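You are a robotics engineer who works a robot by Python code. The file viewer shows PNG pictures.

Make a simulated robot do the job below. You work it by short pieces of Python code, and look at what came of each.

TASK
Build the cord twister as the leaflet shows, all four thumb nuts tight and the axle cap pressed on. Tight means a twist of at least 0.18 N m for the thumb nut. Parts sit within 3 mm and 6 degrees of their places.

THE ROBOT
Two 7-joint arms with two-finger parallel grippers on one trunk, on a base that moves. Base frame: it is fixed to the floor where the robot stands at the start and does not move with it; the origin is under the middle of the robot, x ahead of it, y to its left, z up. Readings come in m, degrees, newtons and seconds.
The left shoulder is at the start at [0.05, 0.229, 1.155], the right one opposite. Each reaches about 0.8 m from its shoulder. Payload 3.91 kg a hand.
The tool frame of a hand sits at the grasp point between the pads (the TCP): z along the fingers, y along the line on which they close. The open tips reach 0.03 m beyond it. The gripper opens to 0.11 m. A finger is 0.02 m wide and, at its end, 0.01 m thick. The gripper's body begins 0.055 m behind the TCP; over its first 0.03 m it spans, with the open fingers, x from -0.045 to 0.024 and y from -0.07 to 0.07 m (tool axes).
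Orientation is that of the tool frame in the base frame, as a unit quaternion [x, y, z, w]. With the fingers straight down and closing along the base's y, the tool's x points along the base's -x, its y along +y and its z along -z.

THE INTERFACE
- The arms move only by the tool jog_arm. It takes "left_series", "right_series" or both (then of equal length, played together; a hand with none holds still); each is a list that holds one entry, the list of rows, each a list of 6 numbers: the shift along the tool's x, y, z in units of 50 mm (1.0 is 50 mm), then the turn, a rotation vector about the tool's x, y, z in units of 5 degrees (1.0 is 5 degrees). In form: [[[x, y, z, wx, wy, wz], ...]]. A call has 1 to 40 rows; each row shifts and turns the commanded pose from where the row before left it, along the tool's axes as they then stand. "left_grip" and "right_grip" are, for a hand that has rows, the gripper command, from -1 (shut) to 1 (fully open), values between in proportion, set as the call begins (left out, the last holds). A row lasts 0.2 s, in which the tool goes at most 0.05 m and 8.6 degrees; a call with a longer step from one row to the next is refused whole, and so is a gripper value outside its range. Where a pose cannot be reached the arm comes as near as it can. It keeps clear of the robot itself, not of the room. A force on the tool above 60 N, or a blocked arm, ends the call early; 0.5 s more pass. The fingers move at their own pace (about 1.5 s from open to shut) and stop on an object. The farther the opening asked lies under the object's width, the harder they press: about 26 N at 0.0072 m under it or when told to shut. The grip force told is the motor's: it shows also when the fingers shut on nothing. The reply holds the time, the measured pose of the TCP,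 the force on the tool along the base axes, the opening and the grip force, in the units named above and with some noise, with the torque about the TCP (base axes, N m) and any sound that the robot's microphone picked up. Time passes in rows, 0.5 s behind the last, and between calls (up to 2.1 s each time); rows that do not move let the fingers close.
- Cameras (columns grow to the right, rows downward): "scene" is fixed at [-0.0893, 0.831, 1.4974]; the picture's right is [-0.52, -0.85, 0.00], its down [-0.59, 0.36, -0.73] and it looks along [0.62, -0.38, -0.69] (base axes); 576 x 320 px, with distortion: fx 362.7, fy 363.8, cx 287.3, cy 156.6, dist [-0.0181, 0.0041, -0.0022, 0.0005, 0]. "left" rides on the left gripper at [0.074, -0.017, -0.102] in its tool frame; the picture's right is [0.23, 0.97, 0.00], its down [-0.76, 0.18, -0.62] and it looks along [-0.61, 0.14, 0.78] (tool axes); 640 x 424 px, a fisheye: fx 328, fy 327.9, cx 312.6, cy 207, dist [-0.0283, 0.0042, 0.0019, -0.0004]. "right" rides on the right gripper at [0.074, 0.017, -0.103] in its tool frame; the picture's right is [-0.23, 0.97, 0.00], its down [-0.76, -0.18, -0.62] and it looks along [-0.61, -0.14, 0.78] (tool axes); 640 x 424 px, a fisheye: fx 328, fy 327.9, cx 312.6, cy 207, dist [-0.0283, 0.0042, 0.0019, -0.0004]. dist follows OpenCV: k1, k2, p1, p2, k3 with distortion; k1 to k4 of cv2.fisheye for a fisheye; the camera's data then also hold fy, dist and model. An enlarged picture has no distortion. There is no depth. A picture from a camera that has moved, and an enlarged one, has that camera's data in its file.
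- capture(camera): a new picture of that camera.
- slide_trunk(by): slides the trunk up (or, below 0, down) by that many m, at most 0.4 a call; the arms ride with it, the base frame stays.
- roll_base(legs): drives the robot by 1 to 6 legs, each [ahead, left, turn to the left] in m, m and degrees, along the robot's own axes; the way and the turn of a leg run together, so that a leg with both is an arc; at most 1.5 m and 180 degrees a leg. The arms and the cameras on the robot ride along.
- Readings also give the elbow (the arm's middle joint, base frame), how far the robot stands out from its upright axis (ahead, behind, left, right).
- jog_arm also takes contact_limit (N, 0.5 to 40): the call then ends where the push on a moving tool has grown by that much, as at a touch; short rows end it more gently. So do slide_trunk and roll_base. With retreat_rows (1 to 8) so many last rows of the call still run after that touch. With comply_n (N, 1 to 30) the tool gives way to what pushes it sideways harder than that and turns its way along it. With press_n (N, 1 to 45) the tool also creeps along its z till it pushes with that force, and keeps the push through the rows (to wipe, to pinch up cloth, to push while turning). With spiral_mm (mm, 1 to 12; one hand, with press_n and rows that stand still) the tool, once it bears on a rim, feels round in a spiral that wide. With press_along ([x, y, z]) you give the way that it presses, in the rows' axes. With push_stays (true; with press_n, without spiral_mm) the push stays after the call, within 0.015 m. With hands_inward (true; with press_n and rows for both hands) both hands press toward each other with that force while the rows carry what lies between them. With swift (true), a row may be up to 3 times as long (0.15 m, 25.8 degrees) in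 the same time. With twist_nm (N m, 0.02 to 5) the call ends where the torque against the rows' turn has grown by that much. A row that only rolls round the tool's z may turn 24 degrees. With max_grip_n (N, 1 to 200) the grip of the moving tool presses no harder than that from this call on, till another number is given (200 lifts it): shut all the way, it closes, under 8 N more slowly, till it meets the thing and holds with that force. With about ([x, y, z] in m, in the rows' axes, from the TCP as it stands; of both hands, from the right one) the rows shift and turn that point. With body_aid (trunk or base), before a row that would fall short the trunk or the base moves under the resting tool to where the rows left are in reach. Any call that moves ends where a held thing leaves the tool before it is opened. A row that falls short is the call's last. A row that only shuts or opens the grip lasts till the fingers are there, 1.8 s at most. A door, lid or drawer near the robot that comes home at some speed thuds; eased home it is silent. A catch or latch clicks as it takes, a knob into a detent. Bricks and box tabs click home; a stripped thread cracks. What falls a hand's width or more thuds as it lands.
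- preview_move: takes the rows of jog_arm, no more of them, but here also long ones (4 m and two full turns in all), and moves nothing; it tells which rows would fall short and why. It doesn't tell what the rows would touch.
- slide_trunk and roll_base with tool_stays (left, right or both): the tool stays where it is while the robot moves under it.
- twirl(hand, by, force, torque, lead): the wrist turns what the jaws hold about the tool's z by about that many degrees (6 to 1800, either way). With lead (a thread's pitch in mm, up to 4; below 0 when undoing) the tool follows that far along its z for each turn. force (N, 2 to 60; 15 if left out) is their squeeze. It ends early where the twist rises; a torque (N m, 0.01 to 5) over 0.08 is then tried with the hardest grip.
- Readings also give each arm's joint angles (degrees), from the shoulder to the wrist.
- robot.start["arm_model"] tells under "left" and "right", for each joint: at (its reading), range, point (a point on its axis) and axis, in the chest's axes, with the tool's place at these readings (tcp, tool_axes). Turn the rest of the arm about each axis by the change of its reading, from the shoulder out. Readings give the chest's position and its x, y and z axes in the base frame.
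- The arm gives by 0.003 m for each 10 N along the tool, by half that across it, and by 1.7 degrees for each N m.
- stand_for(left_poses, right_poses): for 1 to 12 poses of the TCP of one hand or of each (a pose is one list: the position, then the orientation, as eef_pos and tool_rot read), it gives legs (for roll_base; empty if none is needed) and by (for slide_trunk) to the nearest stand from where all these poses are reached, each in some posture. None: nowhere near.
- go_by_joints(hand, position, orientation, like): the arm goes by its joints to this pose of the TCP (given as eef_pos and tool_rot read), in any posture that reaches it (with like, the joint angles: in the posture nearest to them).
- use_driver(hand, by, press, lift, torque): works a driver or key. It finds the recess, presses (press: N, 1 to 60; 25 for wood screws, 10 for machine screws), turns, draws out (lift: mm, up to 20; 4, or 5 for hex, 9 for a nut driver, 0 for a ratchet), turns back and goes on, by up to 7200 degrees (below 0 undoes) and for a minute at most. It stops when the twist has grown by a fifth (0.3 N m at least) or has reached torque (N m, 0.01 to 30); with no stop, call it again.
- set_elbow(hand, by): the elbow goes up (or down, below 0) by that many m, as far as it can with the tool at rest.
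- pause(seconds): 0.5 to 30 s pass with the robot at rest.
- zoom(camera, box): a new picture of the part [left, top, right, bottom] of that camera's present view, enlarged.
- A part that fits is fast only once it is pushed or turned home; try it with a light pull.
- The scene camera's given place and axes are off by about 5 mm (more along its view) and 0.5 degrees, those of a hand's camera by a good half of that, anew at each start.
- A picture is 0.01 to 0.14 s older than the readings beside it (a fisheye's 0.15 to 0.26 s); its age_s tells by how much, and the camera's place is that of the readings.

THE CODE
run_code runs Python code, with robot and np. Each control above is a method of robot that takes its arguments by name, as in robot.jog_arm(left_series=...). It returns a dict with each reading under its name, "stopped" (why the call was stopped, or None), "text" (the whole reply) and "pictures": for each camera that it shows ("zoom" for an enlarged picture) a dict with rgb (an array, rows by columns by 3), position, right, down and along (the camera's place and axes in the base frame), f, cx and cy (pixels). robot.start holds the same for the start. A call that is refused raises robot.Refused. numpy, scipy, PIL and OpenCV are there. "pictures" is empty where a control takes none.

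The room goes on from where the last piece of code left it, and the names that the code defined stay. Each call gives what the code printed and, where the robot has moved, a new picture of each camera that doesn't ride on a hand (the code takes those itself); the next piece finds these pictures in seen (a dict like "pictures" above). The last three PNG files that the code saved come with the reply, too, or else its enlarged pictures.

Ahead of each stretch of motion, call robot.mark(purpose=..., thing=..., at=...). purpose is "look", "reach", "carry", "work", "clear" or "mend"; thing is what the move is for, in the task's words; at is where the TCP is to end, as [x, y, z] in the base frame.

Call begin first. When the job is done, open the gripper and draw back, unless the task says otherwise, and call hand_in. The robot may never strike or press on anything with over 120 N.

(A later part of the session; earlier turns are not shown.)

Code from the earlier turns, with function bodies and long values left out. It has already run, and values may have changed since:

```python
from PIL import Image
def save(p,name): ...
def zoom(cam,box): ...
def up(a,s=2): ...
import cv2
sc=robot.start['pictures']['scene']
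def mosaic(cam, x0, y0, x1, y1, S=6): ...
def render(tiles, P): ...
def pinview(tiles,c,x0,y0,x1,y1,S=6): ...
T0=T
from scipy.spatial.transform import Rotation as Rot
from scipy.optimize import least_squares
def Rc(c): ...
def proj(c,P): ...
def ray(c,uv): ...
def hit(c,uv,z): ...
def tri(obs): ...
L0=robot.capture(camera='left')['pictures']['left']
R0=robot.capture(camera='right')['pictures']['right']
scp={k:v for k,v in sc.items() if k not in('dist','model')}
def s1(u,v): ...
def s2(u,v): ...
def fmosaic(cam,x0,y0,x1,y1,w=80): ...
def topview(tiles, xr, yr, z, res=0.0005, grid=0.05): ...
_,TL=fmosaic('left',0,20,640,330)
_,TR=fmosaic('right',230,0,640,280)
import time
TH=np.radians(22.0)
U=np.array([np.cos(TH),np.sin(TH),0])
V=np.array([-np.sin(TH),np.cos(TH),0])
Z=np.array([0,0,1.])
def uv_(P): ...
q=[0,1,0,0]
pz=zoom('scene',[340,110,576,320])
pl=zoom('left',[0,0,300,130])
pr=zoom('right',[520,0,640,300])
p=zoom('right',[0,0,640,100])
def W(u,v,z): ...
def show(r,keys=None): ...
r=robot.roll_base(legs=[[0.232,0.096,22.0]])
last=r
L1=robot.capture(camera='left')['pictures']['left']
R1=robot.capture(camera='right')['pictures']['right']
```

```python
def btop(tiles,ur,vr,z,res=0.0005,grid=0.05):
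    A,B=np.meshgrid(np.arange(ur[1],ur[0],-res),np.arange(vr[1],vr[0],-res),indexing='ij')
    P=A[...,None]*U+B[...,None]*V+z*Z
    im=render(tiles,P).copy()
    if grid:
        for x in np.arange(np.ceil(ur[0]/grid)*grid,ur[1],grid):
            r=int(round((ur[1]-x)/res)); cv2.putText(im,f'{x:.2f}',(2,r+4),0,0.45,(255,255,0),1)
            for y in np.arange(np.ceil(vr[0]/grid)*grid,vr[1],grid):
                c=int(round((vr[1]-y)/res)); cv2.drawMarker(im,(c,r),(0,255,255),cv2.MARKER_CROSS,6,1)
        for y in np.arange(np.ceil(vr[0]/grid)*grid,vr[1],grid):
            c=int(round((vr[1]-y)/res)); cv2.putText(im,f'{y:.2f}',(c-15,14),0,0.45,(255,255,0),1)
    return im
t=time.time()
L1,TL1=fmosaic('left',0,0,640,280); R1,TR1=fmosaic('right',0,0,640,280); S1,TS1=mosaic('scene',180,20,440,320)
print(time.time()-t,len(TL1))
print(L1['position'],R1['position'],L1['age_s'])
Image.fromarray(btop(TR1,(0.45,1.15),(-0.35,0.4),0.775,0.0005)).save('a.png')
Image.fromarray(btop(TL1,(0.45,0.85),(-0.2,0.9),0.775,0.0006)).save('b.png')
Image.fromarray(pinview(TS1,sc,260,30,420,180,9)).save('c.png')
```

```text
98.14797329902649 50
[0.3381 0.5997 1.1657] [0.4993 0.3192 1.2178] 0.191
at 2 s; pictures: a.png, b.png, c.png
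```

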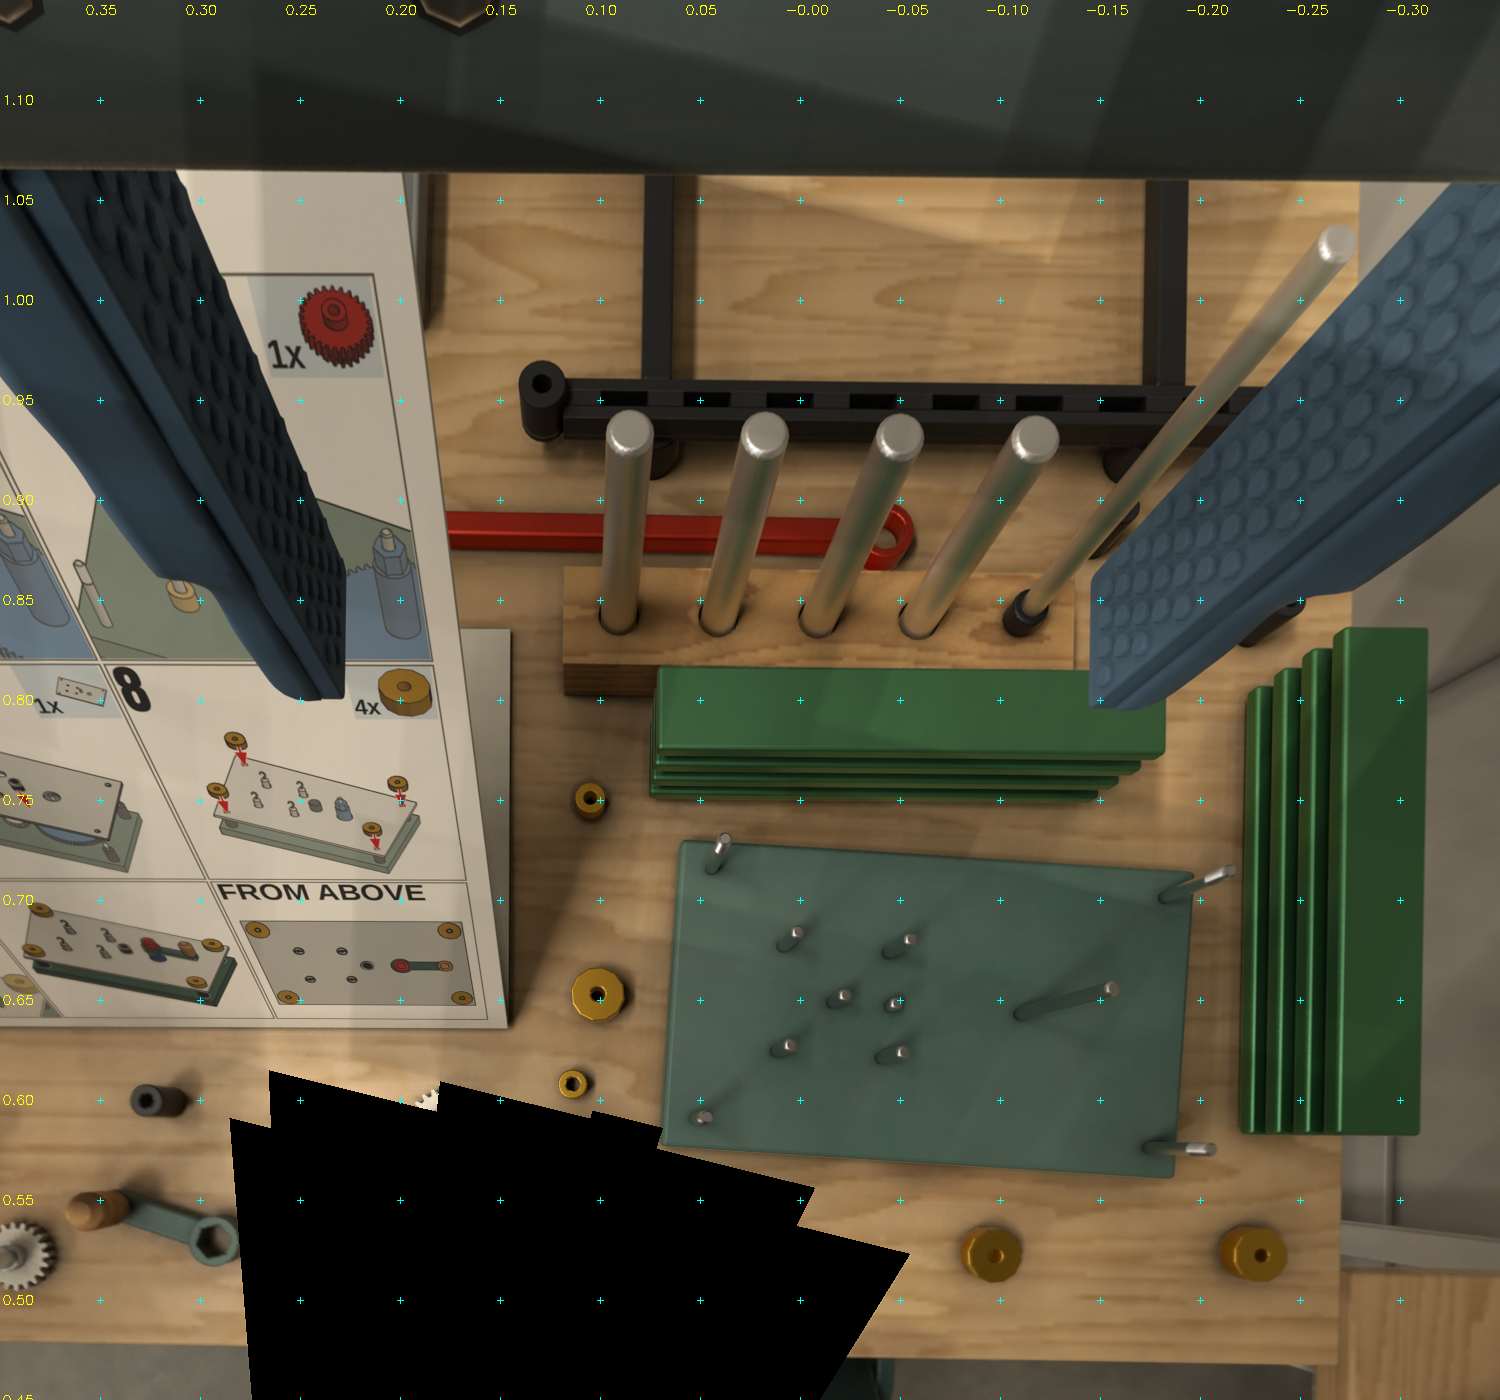

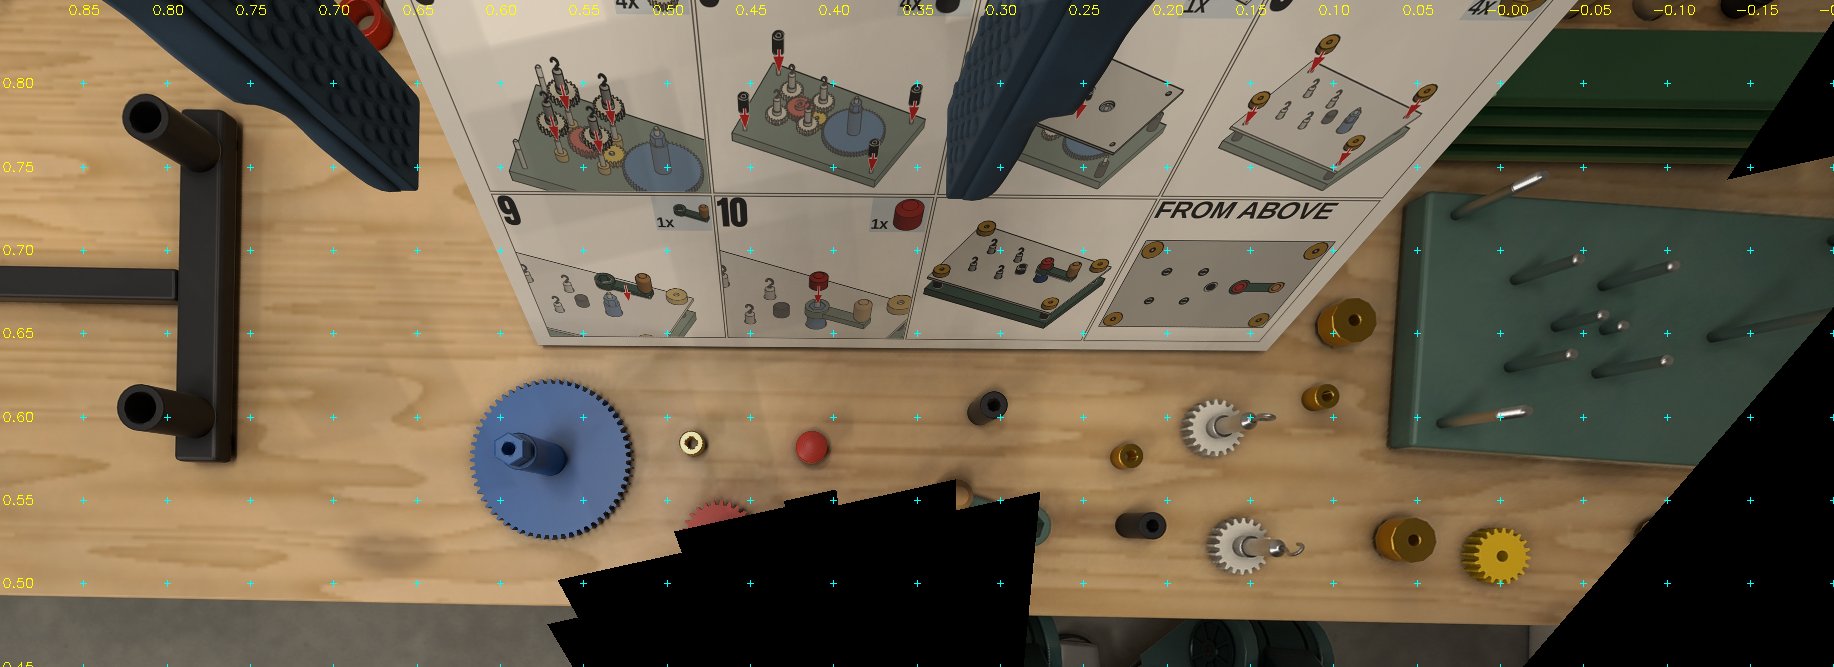

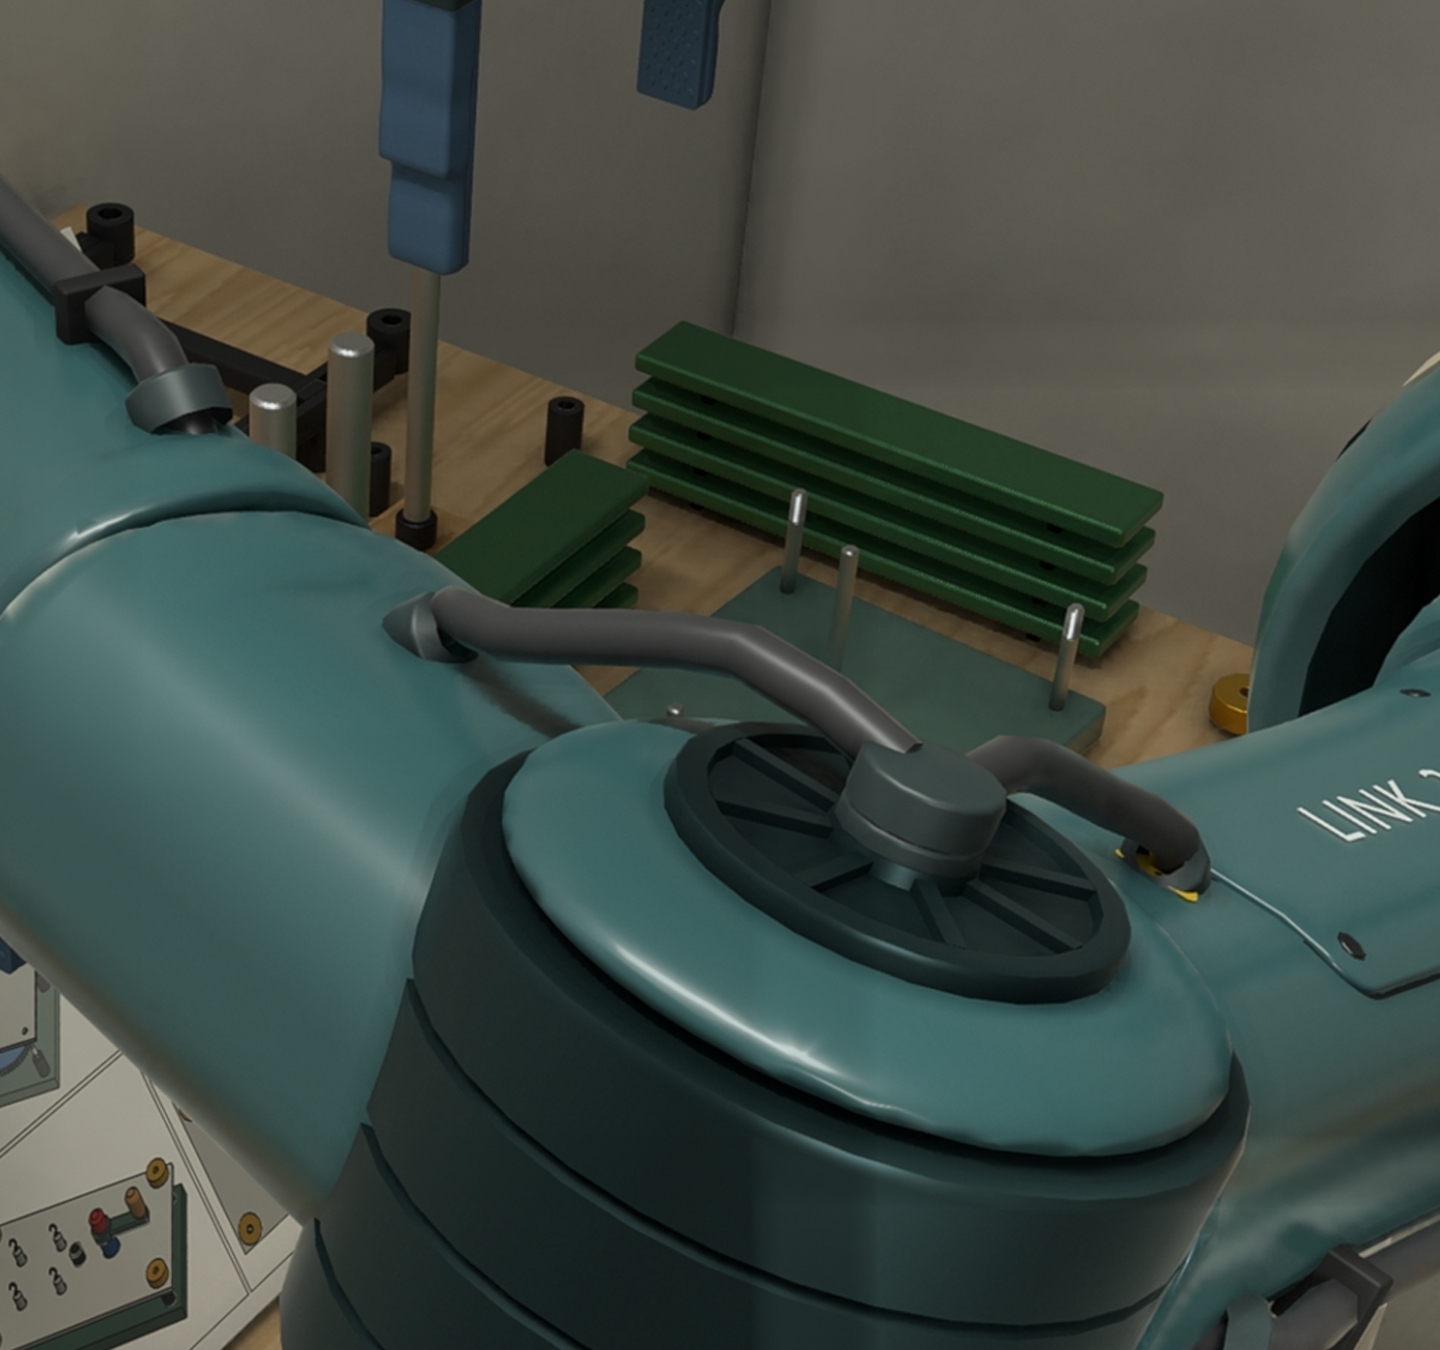

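```python
import pickle
class View:
    def __init__(s,name,cam,base,tiles,tcp=None):
        s.name=name; s.cam=cam; s.base=base; s.tiles=tiles; s.p0=np.array(base['position'],float)
        R=Rc(base).T; u_,_,vt=np.linalg.svd(R); s.R0=u_@vt   # cam->world
        s.p=s.p0.copy(); s.R=s.R0.copy(); s.tcp=tcp
    def T(s):
        out=[]
        for t in s.tiles:
            t2=dict(t); t2['position']=s.p; t2['right'],t2['down'],t2['along']=s.R.T; out.append(t2)
        return out
    def c(s):
        t2=dict(s.base); t2['position']=s.p; t2['right'],t2['down'],t2['along']=s.R.T; return t2
    def dirc(s,P):
        d=(np.asarray(P)-s.p)@s.R; return d/np.linalg.norm(d,axis=-1,keepdims=True)
VW={}
VW['S']=View('S','scene',sc,T0); VW['L0']=View('L0','left',L0,TL); VW['R0']=View('R0','right',R0,TR)
VW['L1']=View('L1','left',L1,TL1); VW['R1']=View('R1','right',R1,TR1)
ZT=0.775
def prep(im):
    g=cv2.cvtColor(im,cv2.COLOR_RGB2GRAY).astype(np.float32); g=np.log(g+10)
    return cv2.GaussianBlur(g,(0,0),1.2)-cv2.GaussianBlur(g,(0,0),8)
def woodmask(im):
    h=cv2.cvtColor(cv2.GaussianBlur(im,(0,0),1),cv2.COLOR_RGB2HSV)
    return ((h[...,0]>8)&(h[...,0]<24)&(h[...,1]>60)&(h[...,1]<175)&(h[...,2]>50)).astype(np.uint8)
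UR=(0.47,1.1); VR=(-0.28,0.9); RES=0.0005
def topc(v,z=None,ur=None,vr=None,res=None):
    return btop(v.T(),ur or UR,vr or VR,ZT if z is None else z,res or RES,0)
def match(a,b,ia,ib,rad=30,hw=24,step=24,thr=0.75,ur=None,vr=None,res=None):
    ur=ur or UR; vr=vr or VR; res=res or RES
    ga,gb=prep(ia),prep(ib); ma=cv2.erode(woodmask(ia),np.ones((2*hw+9,2*hw+9),np.uint8),borderValue=0); mb=cv2.erode(woodmask(ib),np.ones((2*hw+5,2*hw+5),np.uint8),borderValue=0)
    out=[]; H,Wd=ga.shape
    for y in range(hw+rad,H-hw-rad,step):
        for x in range(hw+rad,Wd-hw-rad,step):
            if not ma[y,x] or not mb[y-rad:y+rad,x-rad:x+rad].any(): continue
            t=ga[y-hw:y+hw+1,x-hw:x+hw+1]; s=gb[y-hw-rad:y+hw+rad+1,x-hw-rad:x+hw+rad+1]
            c=cv2.matchTemplate(s,t,cv2.TM_CCOEFF_NORMED); j,i=np.unravel_index(c.argmax(),c.shape)
            if c[j,i]<thr or min(i,j)<2 or max(i,j)>2*rad-2 or not mb[y+j-rad,x+i-rad]: continue
            gx=(c[j,i+1]-c[j,i-1])/2; gy=(c[j+1,i]-c[j-1,i])/2
            Hs=-np.array([[c[j,i+1]+c[j,i-1]-2*c[j,i],(c[j+1,i+1]+c[j-1,i-1]-c[j+1,i-1]-c[j-1,i+1])/4],[0,c[j+1,i]+c[j-1,i]-2*c[j,i]]]); Hs[1,0]=Hs[0,1]
            ev,E=np.linalg.eigh(Hs)
            if ev[0]<=1e-3: continue
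            d=np.linalg.solve(Hs,[gx,gy])
            if np.abs(d).max()>1.5: continue
            Pa=W(ur[1]-y*res,vr[1]-x*res,ZT); Pb=W(ur[1]-(y+j-rad+d[1])*res,vr[1]-(x+i-rad+d[0])*res,ZT)
            Sq=E@np.diag(np.sqrt(ev/0.1))@E.T   # weights in (v,u)
            out.append((a.name,b.name,a.dirc(Pa),b.dirc(Pb),Sq,Pb-Pa))
    return out
tops={k:topc(v) for k,v in VW.items()}
import itertools
M=[]
for a,b in itertools.combinations(VW,2):
    m=match(VW[a],VW[b],tops[a],tops[b],rad=40,hw=20,step=16); M+=m
    if m: print(a,b,len(m),np.median([uv_(x[5]) for x in m],0)*1000,np.std([uv_(x[5]) for x in m],0)*1000)
```

```text
S L0 776 [12.9374  8.9061  0.    ] [1.7976 4.7796 0.    ]
S R0 252 [10.8093  4.3041  0.    ] [2.5338 5.6397 0.    ]
S L1 611 [7.6867 6.9554 0.    ] [1.6535 5.7929 0.    ]
S R1 274 [2.8281 7.0275 0.    ] [1.8778 7.8744 0.    ]
L0 R0 480 [-2.5766  2.4944  0.    ] [1.034  3.7038 0.    ]
L0 L1 962 [-5.0879 -1.4176  0.    ] [0.8418 3.0076 0.    ]
L0 R1 443 [-9.3119 -0.8248  0.    ] [2.1294 4.1972 0.    ]
R0 L1 274 [-2.6179 -5.8277  0.    ] [1.1776 4.6325 0.    ]
R0 R1 276 [-6.777  -4.7288  0.    ] [1.5479 4.0968 0.    ]
L1 R1 283 [-4.2114  1.2068  0.    ] [2.1722 5.1485 0.    ]
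at 2 s; pictures: none, as the robot has not moved
```

```python
for k,v in VW.items(): v.stand=0 if k in('S','L0','R0') else 1
def solve(M,views,extra=None,verbose=True,refstand=1):
    global ZT,MNT
    names=list(views); stands=sorted({v.stand for v in views.values()}-{refstand})
    cams=['scene','left','right']; n0=1+18; n1=n0+3*len(stands); N=n1+6*len(names)
    groups={}
    for m in M:
        if m[0] in views and m[1] in views: groups.setdefault((m[0],m[1]),[]).append(m)
    G={k:(np.array([m[2] for m in g]),np.array([m[3] for m in g]),np.array([m[4] for m in g])) for k,g in groups.items()}
    def poses(x):
        out={}
        for i,n in enumerate(names):
            v=views[n]; m=x[1+6*cams.index(v.cam):][:6]; e=x[n1+6*i:][:6]
            p=v.p0+v.R0@m[:3]*1e-3; R=v.R0@Rot.from_rotvec(np.radians(m[3:])).as_matrix()
            if v.cam!='scene':
                p=p+e[:3]*1e-3; R=Rot.from_rotvec(np.radians(e[3:])).as_matrix()@R
                if v.stand in stands:
                    s=x[n0+3*stands.index(v.stand):][:3]; Rz=Rot.from_euler('z',s[2],degrees=True).as_matrix()
                    p=Rz@p+[s[0]*1e-3,s[1]*1e-3,0]; R=Rz@R
            out[n]=(p,R)
        return out
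    sig=np.r_[20,[6,6,8,.5,.5,.5],[3,3,3,.35,.35,.35]*2,[4,4,.3]*len(stands),[.6,.6,.6,.12,.12,.12]*len(names)]
    def res(x,split=False):
        ps=poses(x); z=0.775+x[0]*1e-3; rr={}
        for (a,b),(da,db,Sq) in G.items():
            def h(n,d):
                p,R=ps[n]; w=d@R.T; return p+w*((z-p[2])/w[:,2:])
            e=h(a,da)-h(b,db); e=np.stack([e@V,e@U],-1)*1e3
            e=np.einsum('nij,nj->ni',Sq,e)/0.15
            nn=np.linalg.norm(e,axis=1,keepdims=True); rr[a,b]=(e*np.sqrt(np.log1p(nn**2))/np.maximum(nn,1e-9)*min(1,np.sqrt(60/len(e))),nn)
        if split: return rr
        o=[r[0].ravel() for r in rr.values()]+[x/sig]
        if extra: o.append(extra(ps,z,x))
        return np.concatenate(o)
    x0=np.zeros(N)
    old=globals().get('XS',{})
    x0[:n0]=old.get('g',0)
    for i,s in enumerate(stands): x0[n0+3*i:n0+3*i+3]=old.get(('s',s),0)
    for i,n in enumerate(names): x0[n1+6*i:n1+6*i+6]=old.get(n,0)
    s=least_squares(res,x0,x_scale=sig,max_nfev=60); x=s.x
    globals()['XS']={'g':x[:n0].copy(),**{('s',s_):x[n0+3*i:n0+3*i+3].copy() for i,s_ in enumerate(stands)},**{n:x[n1+6*i:n1+6*i+6].copy() for i,n in enumerate(names)}}
    sd=np.sqrt(np.diag(np.linalg.inv(s.jac.T@s.jac)))
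    ZT=0.775+x[0]*1e-3; MNT={c:x[1+6*i:7+6*i].copy() for i,c in enumerate(cams)}
    for n,(p,R) in poses(x).items(): views[n].p=p; views[n].R=R
    if verbose:
        print('ZT',ZT,sd[0])
        for i,c in enumerate(cams): print(c,MNT[c].round(2),sd[1+6*i:7+6*i].round(2))
        print('stands',x[n0:n1].round(2))
        for i,n in enumerate(names): print(n,x[n1+6*i:][:6].round(2))
        print({k:(len(r[1]),round(float(np.median(r[1])),2)) for k,r in res(x,True).items()})
solve(M,VW)
tops={k:topc(v) for k,v in VW.items()}
M=[]
for a,b in itertools.combinations(VW,2):
    m=match(VW[a],VW[b],tops[a],tops[b],rad=8,hw=20,step=20); M+=m
    if m: print(a,b,len(m),np.median([uv_(x[5]) for x in m],0)*1000,np.std([uv_(x[5]) for x in m],0)*1000)
solve(M,VW)
```

```text
ZT 0.7890657196970975 3.7646600947206506
scene [-3.1  -1.45  4.99  0.44 -0.08 -0.07] [2.71 2.49 5.09 0.05 0.14 0.13]
left [-3.39 -0.9  -3.95  0.03  0.06  0.01] [2.14 2.02 2.08 0.09 0.14 0.16]
right [ 4.19 -1.83  1.9   0.22  0.08  0.21] [2.49 2.2  2.13 0.09 0.14 0.16]
stands [-0.59  2.36  0.05]
S [-0. -0. -0.  0.  0.  0.]
L0 [-0.21 -0.38  0.65 -0.03  0.01 -0.03]
R0 [ 0.19  0.43 -0.51 -0.02  0.03 -0.03]
L1 [ 0.03  0.24 -0.55  0.04  0.01  0.04]
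R1 [-0.06 -0.31  0.41  0.05  0.    0.02]
{('S', 'L0'): (776, 0.54), ('S', 'R0'): (252, 0.77), ('S', 'L1'): (611, 0.62), ('S', 'R1'): (274, 0.84), ('L0', 'R0'): (480, 0.72), ('L0', 'L1'): (962, 0.51), ('L0', 'R1'): (443, 0.69), ('R0', 'L1'): (274, 0.89), ('R0', 'R1'): (276, 0.76), ('L1', 'R1'): (283, 0.73)}
S L0 524 [-0.0045 -0.008   0.    ] [0.1229 0.4277 0.    ]
S R0 200 [0.0253 0.0234 0.    ] [0.1858 0.5949 0.    ]
S L1 373 [-0.0015  0.0051  0.    ] [0.1452 0.6088 0.    ]
S R1 173 [-0.0023 -0.0121  0.    ] [0.1787 0.7192 0.    ]
L0 R0 315 [ 0.0095 -0.0498  0.    ] [0.1965 0.7224 0.    ]
L0 L1 622 [ 0.0025 -0.0101  0.    ] [0.1784 0.4528 0.    ]
L0 R1 263 [ 0.01   -0.0531  0.    ] [0.2293 0.5315 0.    ]
R0 L1 143 [0.0272 0.0158 0.    ] [0.2534 0.8597 0.    ]
R0 R1 176 [ 0.0098 -0.0334  0.    ] [0.1876 0.7433 0.    ]
L1 R1 136 [-0.0061 -0.0239  0.    ] [0.1255 0.7768 0.    ]
ZT 0.7882005725811078 3.762627933321888
scene [-3.03 -0.72  3.96  0.46 -0.09 -0.08] [2.76 2.43 5.08 0.03 0.15 0.14]
left [-3.22 -0.98 -3.87  0.03  0.07 -0.02] [2.14 2.02 2.07 0.09 0.14 0.17]
right [ 3.88 -1.44  2.    0.22  0.08  0.18] [2.49 2.2  2.14 0.09 0.14 0.17]
stands [-0.77  1.89  0.04]
S [ 0.  0.  0. -0.  0. -0.]
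L0 [-0.21 -0.33  0.67 -0.03 -0.   -0.03]
R0 [ 0.2   0.38 -0.43 -0.02  0.03 -0.03]
L1 [ 0.05  0.21 -0.58  0.03  0.02  0.04]
R1 [-0.06 -0.27  0.33  0.05  0.01  0.02]
{('S', 'L0'): (524, 0.48), ('S', 'R0'): (200, 0.63), ('S', 'L1'): (373, 0.52), ('S', 'R1'): (173, 0.76), ('L0', 'R0'): (315, 0.74), ('L0', 'L1'): (622, 0.51), ('L0', 'R1'): (263, 0.63), ('R0', 'L1'): (143, 0.81), ('R0', 'R1'): (176, 0.69), ('L1', 'R1'): (136, 0.61)}
at 2 s; pictures: none, as the robot has not moved
```

```python
def qR(q): return Rot.from_quat(q).as_matrix()
# nominal mounts from the start readings
for cam,c in (('left',L0),('right',R0),('left',L1),('right',R1)):
    r_=robot.start if c in (0,) else None
for cam,c,r_ in (('left',L0,robot.start),('right',R0,robot.start),('left',L1,last),('right',R1,last)):
    Rt=qR(r_[cam+'_tool_rot']); print(cam,Rt.T@(c['position']-np.array(r_[cam+'_eef_pos'])),(Rc(c)@Rt).round(4).tolist())
```

```text
left [ 0.0729 -0.0182 -0.1009] [[0.2261, 0.9742, -0.0002], [-0.7615, 0.1767, -0.6237], [-0.6075, 0.1411, 0.7817]]
right [ 0.0734  0.0176 -0.1022] [[-0.2282, 0.9736, 0.0], [-0.7627, -0.1788, -0.6216], [-0.6051, -0.1418, 0.7833]]
left [ 0.0742 -0.0178 -0.1037] [[0.2292, 0.9734, 0.0012], [-0.7606, 0.1798, -0.6238], [-0.6074, 0.142, 0.7816]]
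right [ 0.0738  0.0172 -0.102 ] [[-0.2266, 0.974, 0.0002], [-0.7608, -0.1769, -0.6244], [-0.608, -0.1416, 0.7811]]
at 2 s; pictures: none, as the robot has not moved
```

```python
def nomount(cam):
    s=1 if cam=='left' else -1
    R=np.array([[0.228*s,0.9737,0],[-0.7612,0.1782*s,-0.6236],[-0.6072,0.1422*s,0.7817]]).T; a,_,b=np.linalg.svd(R)
    return np.array([0.074,-0.0173*s,-0.1022]),a@b
def mount(cam):
    p,R=nomount(cam); m=MNT[cam]; return p+R@m[:3]*1e-3,R@Rot.from_rotvec(np.radians(m[3:])).as_matrix()
def repose(tiles,p,R):
    out=[]
    for t in tiles:
        t2=dict(t); t2['position']=p; t2['right'],t2['down'],t2['along']=R.T; out.append(t2)
    return out
def zat(cam,c,P,half):
    # zoom around the world point P (camera dict c), half = half size in px
    u,v=proj(c,P); return zoom(cam,[max(0,u-half),max(0,v-half),min(640 if cam!='scene' else 576,u+half),min(424 if cam!='scene' else 320,v+half)])
def fingerpic(cam,tiles,w):
    p,R=mount(cam); TT=repose(tiles,p,R); ims=[]
    for s in (-1,1):
        zz,xx=np.meshgrid(np.arange(0.04,-0.05,-1e-4),np.arange(-0.025,0.025,1e-4),indexing='ij')
        im=render(TT,np.stack([xx,np.full_like(xx,s*w/2),zz],-1)); im=(255*(im/255.)**0.5).astype(np.uint8)
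        for x in (-0.01,0,0.01):
            for z in np.arange(-0.04,0.031,0.01): cv2.drawMarker(im,(int(round((x+0.025)/1e-4)),int(round((0.04-z)/1e-4))),(255,255,0),cv2.MARKER_CROSS,10,1)
        ims.append(im)
    return np.hstack(ims)
print(mount('left')[0],mount('right')[0])
Image.fromarray(np.hstack([fingerpic('left',TL1,0.11),fingerpic('right',TR1,0.11)])).save('a.png')
```

```text
[ 0.0764 -0.0212 -0.1046] [ 0.073   0.021  -0.0997]
at 2 s; pictures: a.png
```

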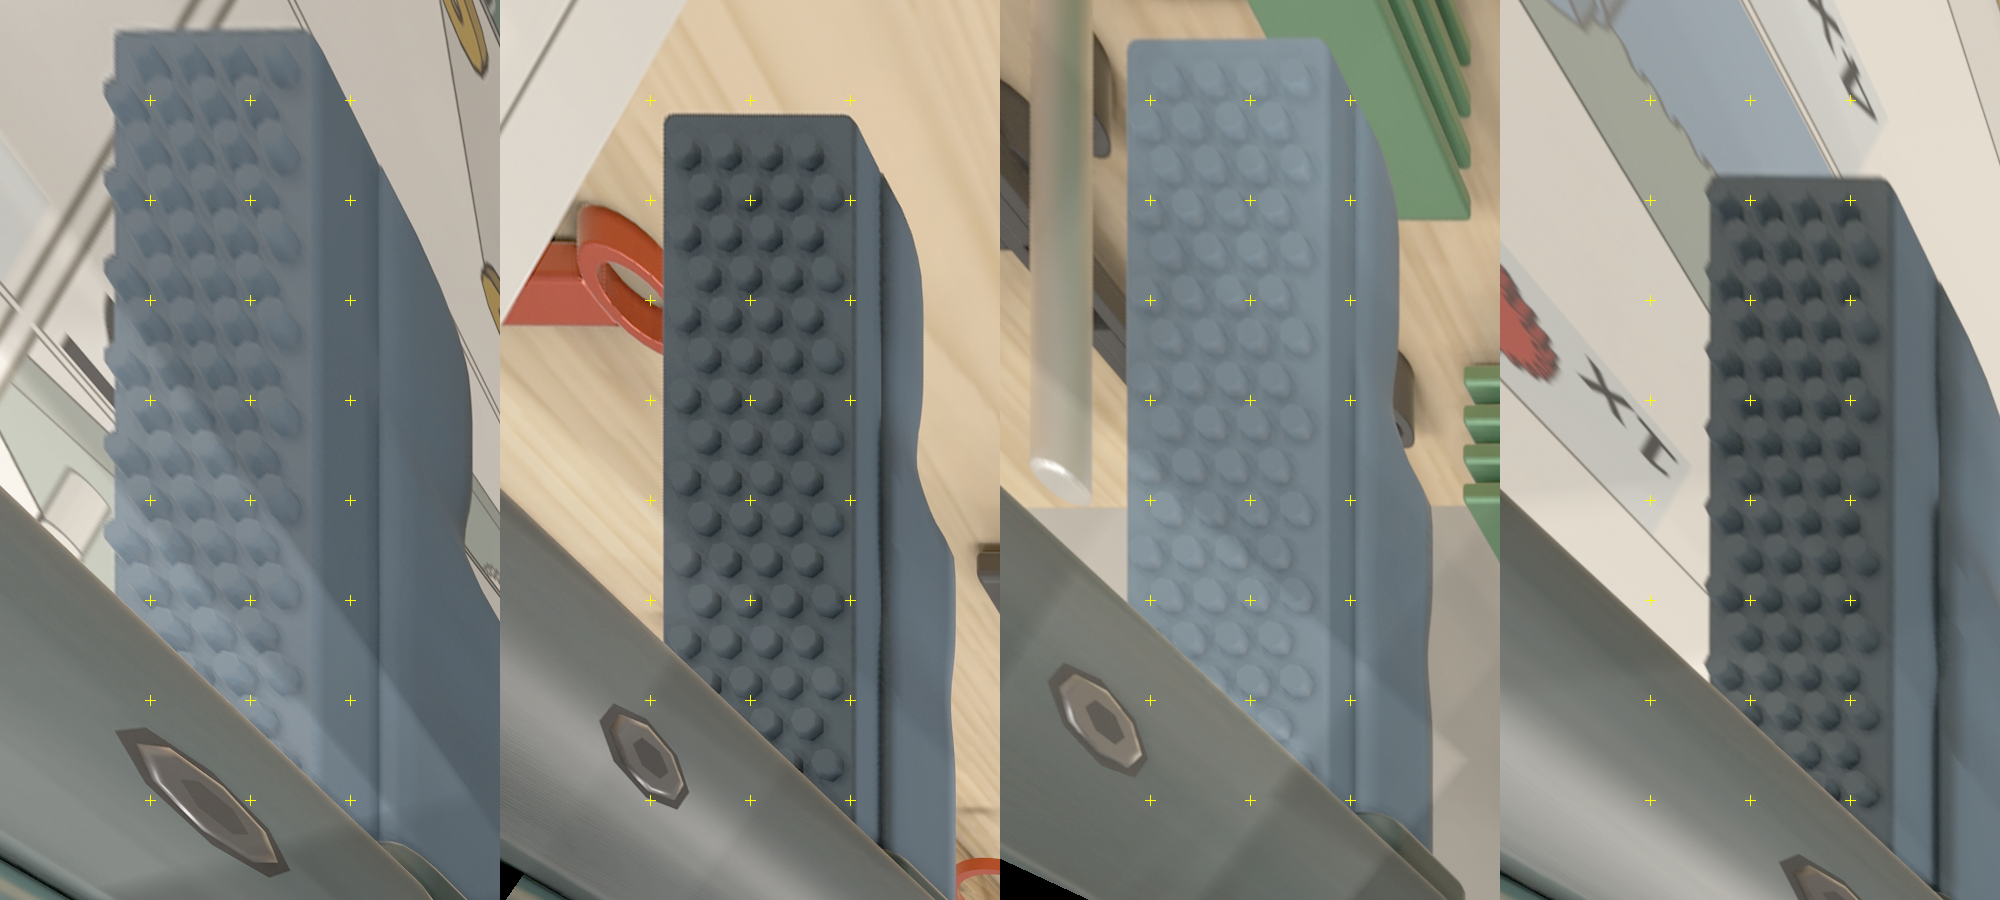

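```python
FING=[]
def addfing(cam,w,s,cols,row):
    p,R=mount(cam)
    for sx,col in zip((-1,1),cols):
        P=np.array([col*1e-4-0.025,s*w/2,0.04-row*1e-4]); d=(P-p)@R; FING.append((cam,w,s,sx,d/np.linalg.norm(d)))
addfing('left',0.11,-1,(116,312),31); addfing('left',0.11,1,(164,354),115)
addfing('right',0.11,-1,(128,331),39); addfing('right',0.11,1,(210,392),177)
def fres(cam,m,hh,a):
    p,R=nomount(cam); p=p+R@m[:3]*1e-3; R=R@Rot.from_rotvec(np.radians(m[3:])).as_matrix(); o=[]
    for c,w,s,sx,d in FING:
        if c!=cam: continue
        P=np.array([sx*a,s*(w/2+hh),0.03]); e=(P-p)@R; o+=list((e[:2]/e[2]-d[:2]/d[2])*e[2]*1e3)
    return np.array(o)
for cam in ('left','right'):
  for hh in (0,0.0005,0.001):
    s=least_squares(lambda x:fres(cam,np.r_[x[:3],MNT[cam][3:]],hh,x[3]*1e-3),[0,0,0,10]); print(cam,hh,s.x,s.fun.round(2))
def extra(ps,z,x):
    return np.r_[fres('left',x[7:13],0.0004,0.0097),fres('right',x[13:19],0.0004,0.0097)]/0.35
solve(M,VW,extra)
print(mount('left')[0],mount('right')[0])
```

```text
left 0 [-4.489  -0.8996 -5.0837  9.539 ] [-0.02  0.23 -0.02 -0.02  0.08 -0.21 -0.04  0.  ]
left 0.0005 [-4.5295 -0.6984 -6.5002  9.6257] [-0.02  0.23 -0.02 -0.02  0.08 -0.21 -0.04  0.01]
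left 0.001 [-4.5701 -0.4972 -7.9168  9.7125] [-0.03  0.24 -0.02 -0.02  0.08 -0.22 -0.04  0.01]
right 0 [1.488  0.1158 1.3509 9.7949] [ 0.04  0.21  0.05  0.24 -0.05 -0.2  -0.05 -0.24]
right 0.0005 [ 1.5012  0.3263 -0.0071  9.8839] [ 0.04  0.21  0.06  0.24 -0.05 -0.21 -0.05 -0.24]
right 0.001 [ 1.5145  0.5367 -1.3652  9.973 ] [ 0.04  0.21  0.06  0.24 -0.05 -0.21 -0.05 -0.24]
ZT 0.7891526522969571 1.0242456949105354
scene [-0.53 -2.4   1.52  0.47 -0.15 -0.14] [1.26 0.83 1.59 0.03 0.07 0.07]
left [-4.64 -0.73 -6.22  0.04  0.12 -0.09] [0.33 0.29 0.42 0.08 0.1  0.09]
right [1.41 0.23 0.43 0.22 0.13 0.08] [0.32 0.28 0.41 0.08 0.09 0.09]
stands [0.01 1.11 0.03]
S [ 0.  0.  0. -0.  0. -0.]
L0 [-0.22 -0.35  0.72 -0.03 -0.   -0.02]
R0 [ 0.22  0.37 -0.47  0.    0.03 -0.04]
L1 [ 0.06  0.24 -0.54  0.04  0.02  0.04]
R1 [-0.08 -0.25  0.26  0.06  0.02  0.  ]
{('S', 'L0'): (524, 0.48), ('S', 'R0'): (200, 0.63), ('S', 'L1'): (373, 0.53), ('S', 'R1'): (173, 0.75), ('L0', 'R0'): (315, 0.74), ('L0', 'L1'): (622, 0.51), ('L0', 'R1'): (263, 0.63), ('R0', 'L1'): (143, 0.81), ('R0', 'R1'): (176, 0.69), ('L1', 'R1'): (136, 0.61)}
[ 0.0773 -0.0228 -0.1066] [ 0.0732  0.0186 -0.102 ]
at 2 s; pictures: none, as the robot has not moved
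```

```python
def vcam(v,P,half,n=400,upv=None):
    P=np.asarray(P,float); a=P-v.p; D=np.linalg.norm(a); a/=D
    upv=Z if upv is None else upv
    r=np.cross(a,upv); r/=np.linalg.norm(r); d=np.cross(a,r); f=n/2/half*D; c=(n-1)/2
    gx,gy=np.meshgrid(np.arange(n),np.arange(n))
    Q=v.p+a+((gx-c)/f)[...,None]*r+((gy-c)/f)[...,None]*d
    return dict(position=v.p.copy(),right=r,down=d,along=a,f=f,cx=c,cy=c,rgb=render(v.T(),Q),D=D)
def gam(im,g=0.7): return (255*(im/255.)**g).astype(np.uint8)
def montage(ims,nc):
    h=max(i.shape[0] for i in ims); w=max(i.shape[1] for i in ims); nr=(len(ims)+nc-1)//nc
    o=np.zeros((h*nr,w*nc,3),np.uint8)
    for k,i in enumerate(ims): o[k//nc*h:k//nc*h+i.shape[0],k%nc*w:k%nc*w+i.shape[1]]=i
    return o
def sv(im,n): Image.fromarray(np.ascontiguousarray(im)).save(n)
VW['S'].tiles=T0
sv(btop(VW['L0'].T(),(0.45,0.8),(-0.28,0.66),ZT,0.0005),'a.png')
sv(btop(VW['R1'].T(),(0.5,0.8),(-0.25,0.15),ZT+0.015,0.00025),'b.png')
```

```text
at 2 s; pictures: a.png, b.png
```

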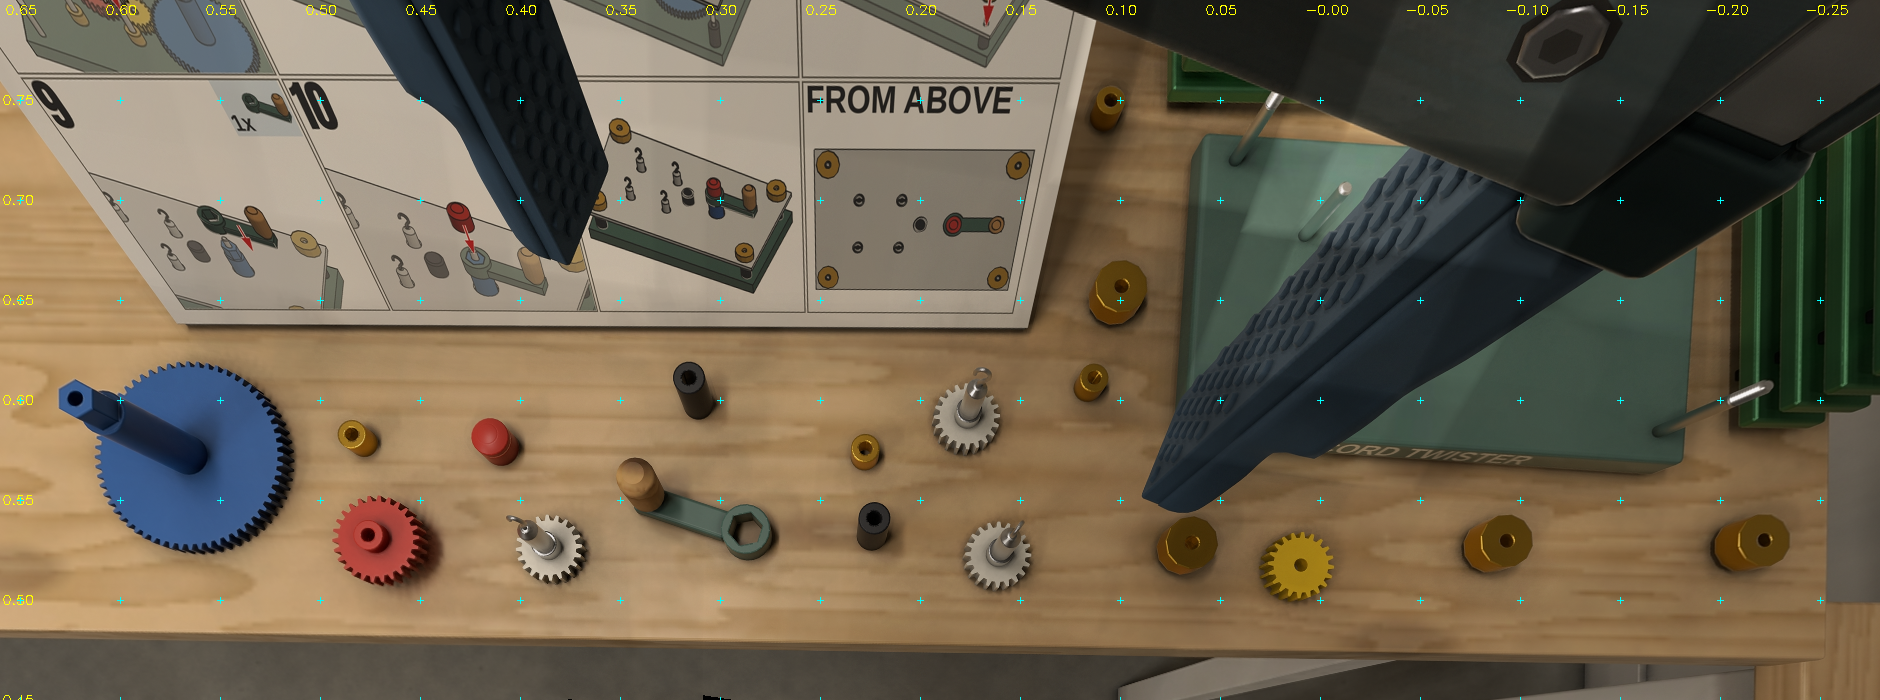

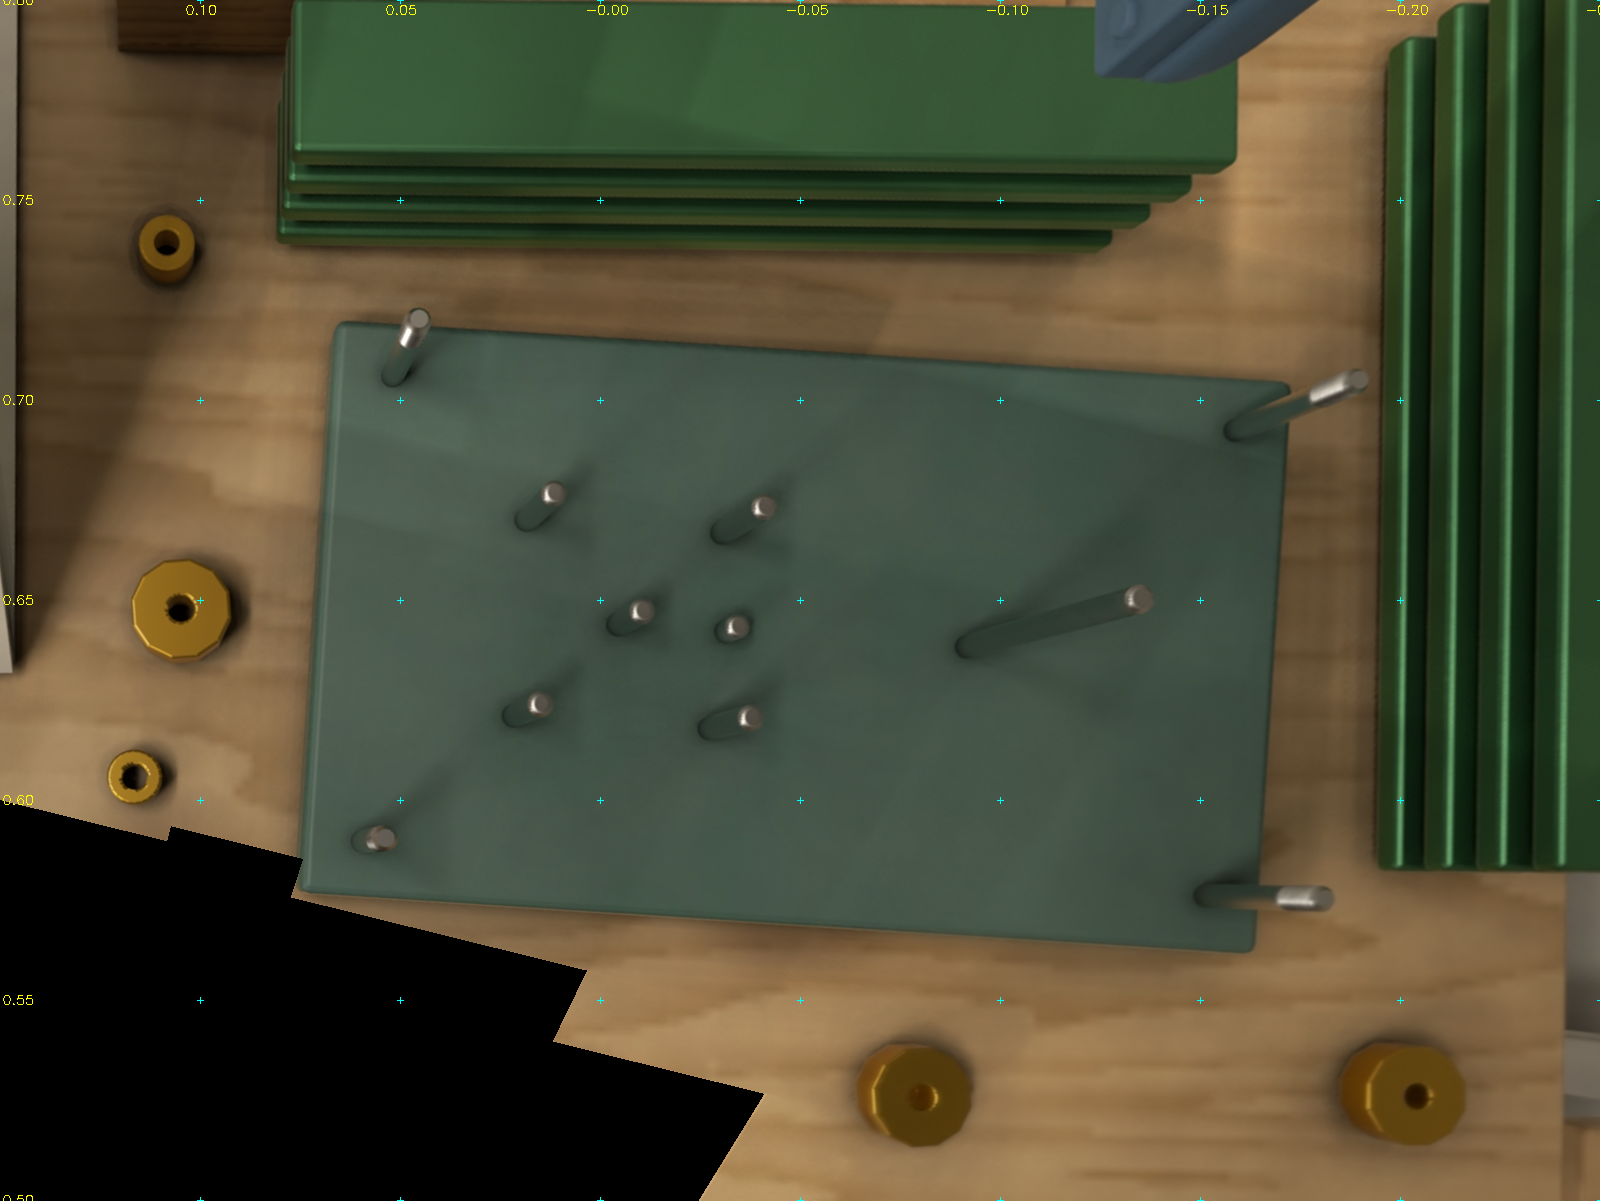

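```python
PART=dict(blue=(0.571,0.563),red=(0.528,0.467),yellow=(0.516,0.012),sp1=(0.579,0.479),sp2=(0.573,0.228),sp3=(0.607,0.116),sp4=(0.741,0.108),
 h1=(0.525,0.383),h2=(0.522,0.162),h3=(0.589,0.177),sl1=(0.598,0.311),sl2=(0.533,0.224),n1=(0.649,0.104),n2=(0.526,0.069),n3=(0.526,-0.084),n4=(0.526,-0.209),crank=(0.533,0.286),cap=(0.576,0.409))
def ruler(c,u,v,zs,off=0.0):
    im=gam(c['rgb']).copy()
    for z in zs:
        p=proj(c,W(u,v,ZT+z*1e-3)); cv2.drawMarker(im,tuple(int(round(a)) for a in p),(0,255,0),cv2.MARKER_CROSS,7,1)
    return im
ims=[]
for n,half,zc in [('blue',0.06,0.03),('red',0.03,0.012),('h1',0.035,0.025)]:
    for vn in ('S','L0','R0' if n=='h1' else 'L1'):
        c=vcam(VW[vn],W(*PART[n],ZT+zc),half,600); ims.append(ruler(c,*PART[n],np.arange(0,90,10)))
sv(montage(ims,3),'a.png')
```

```text
at 2 s; pictures: a.png
```

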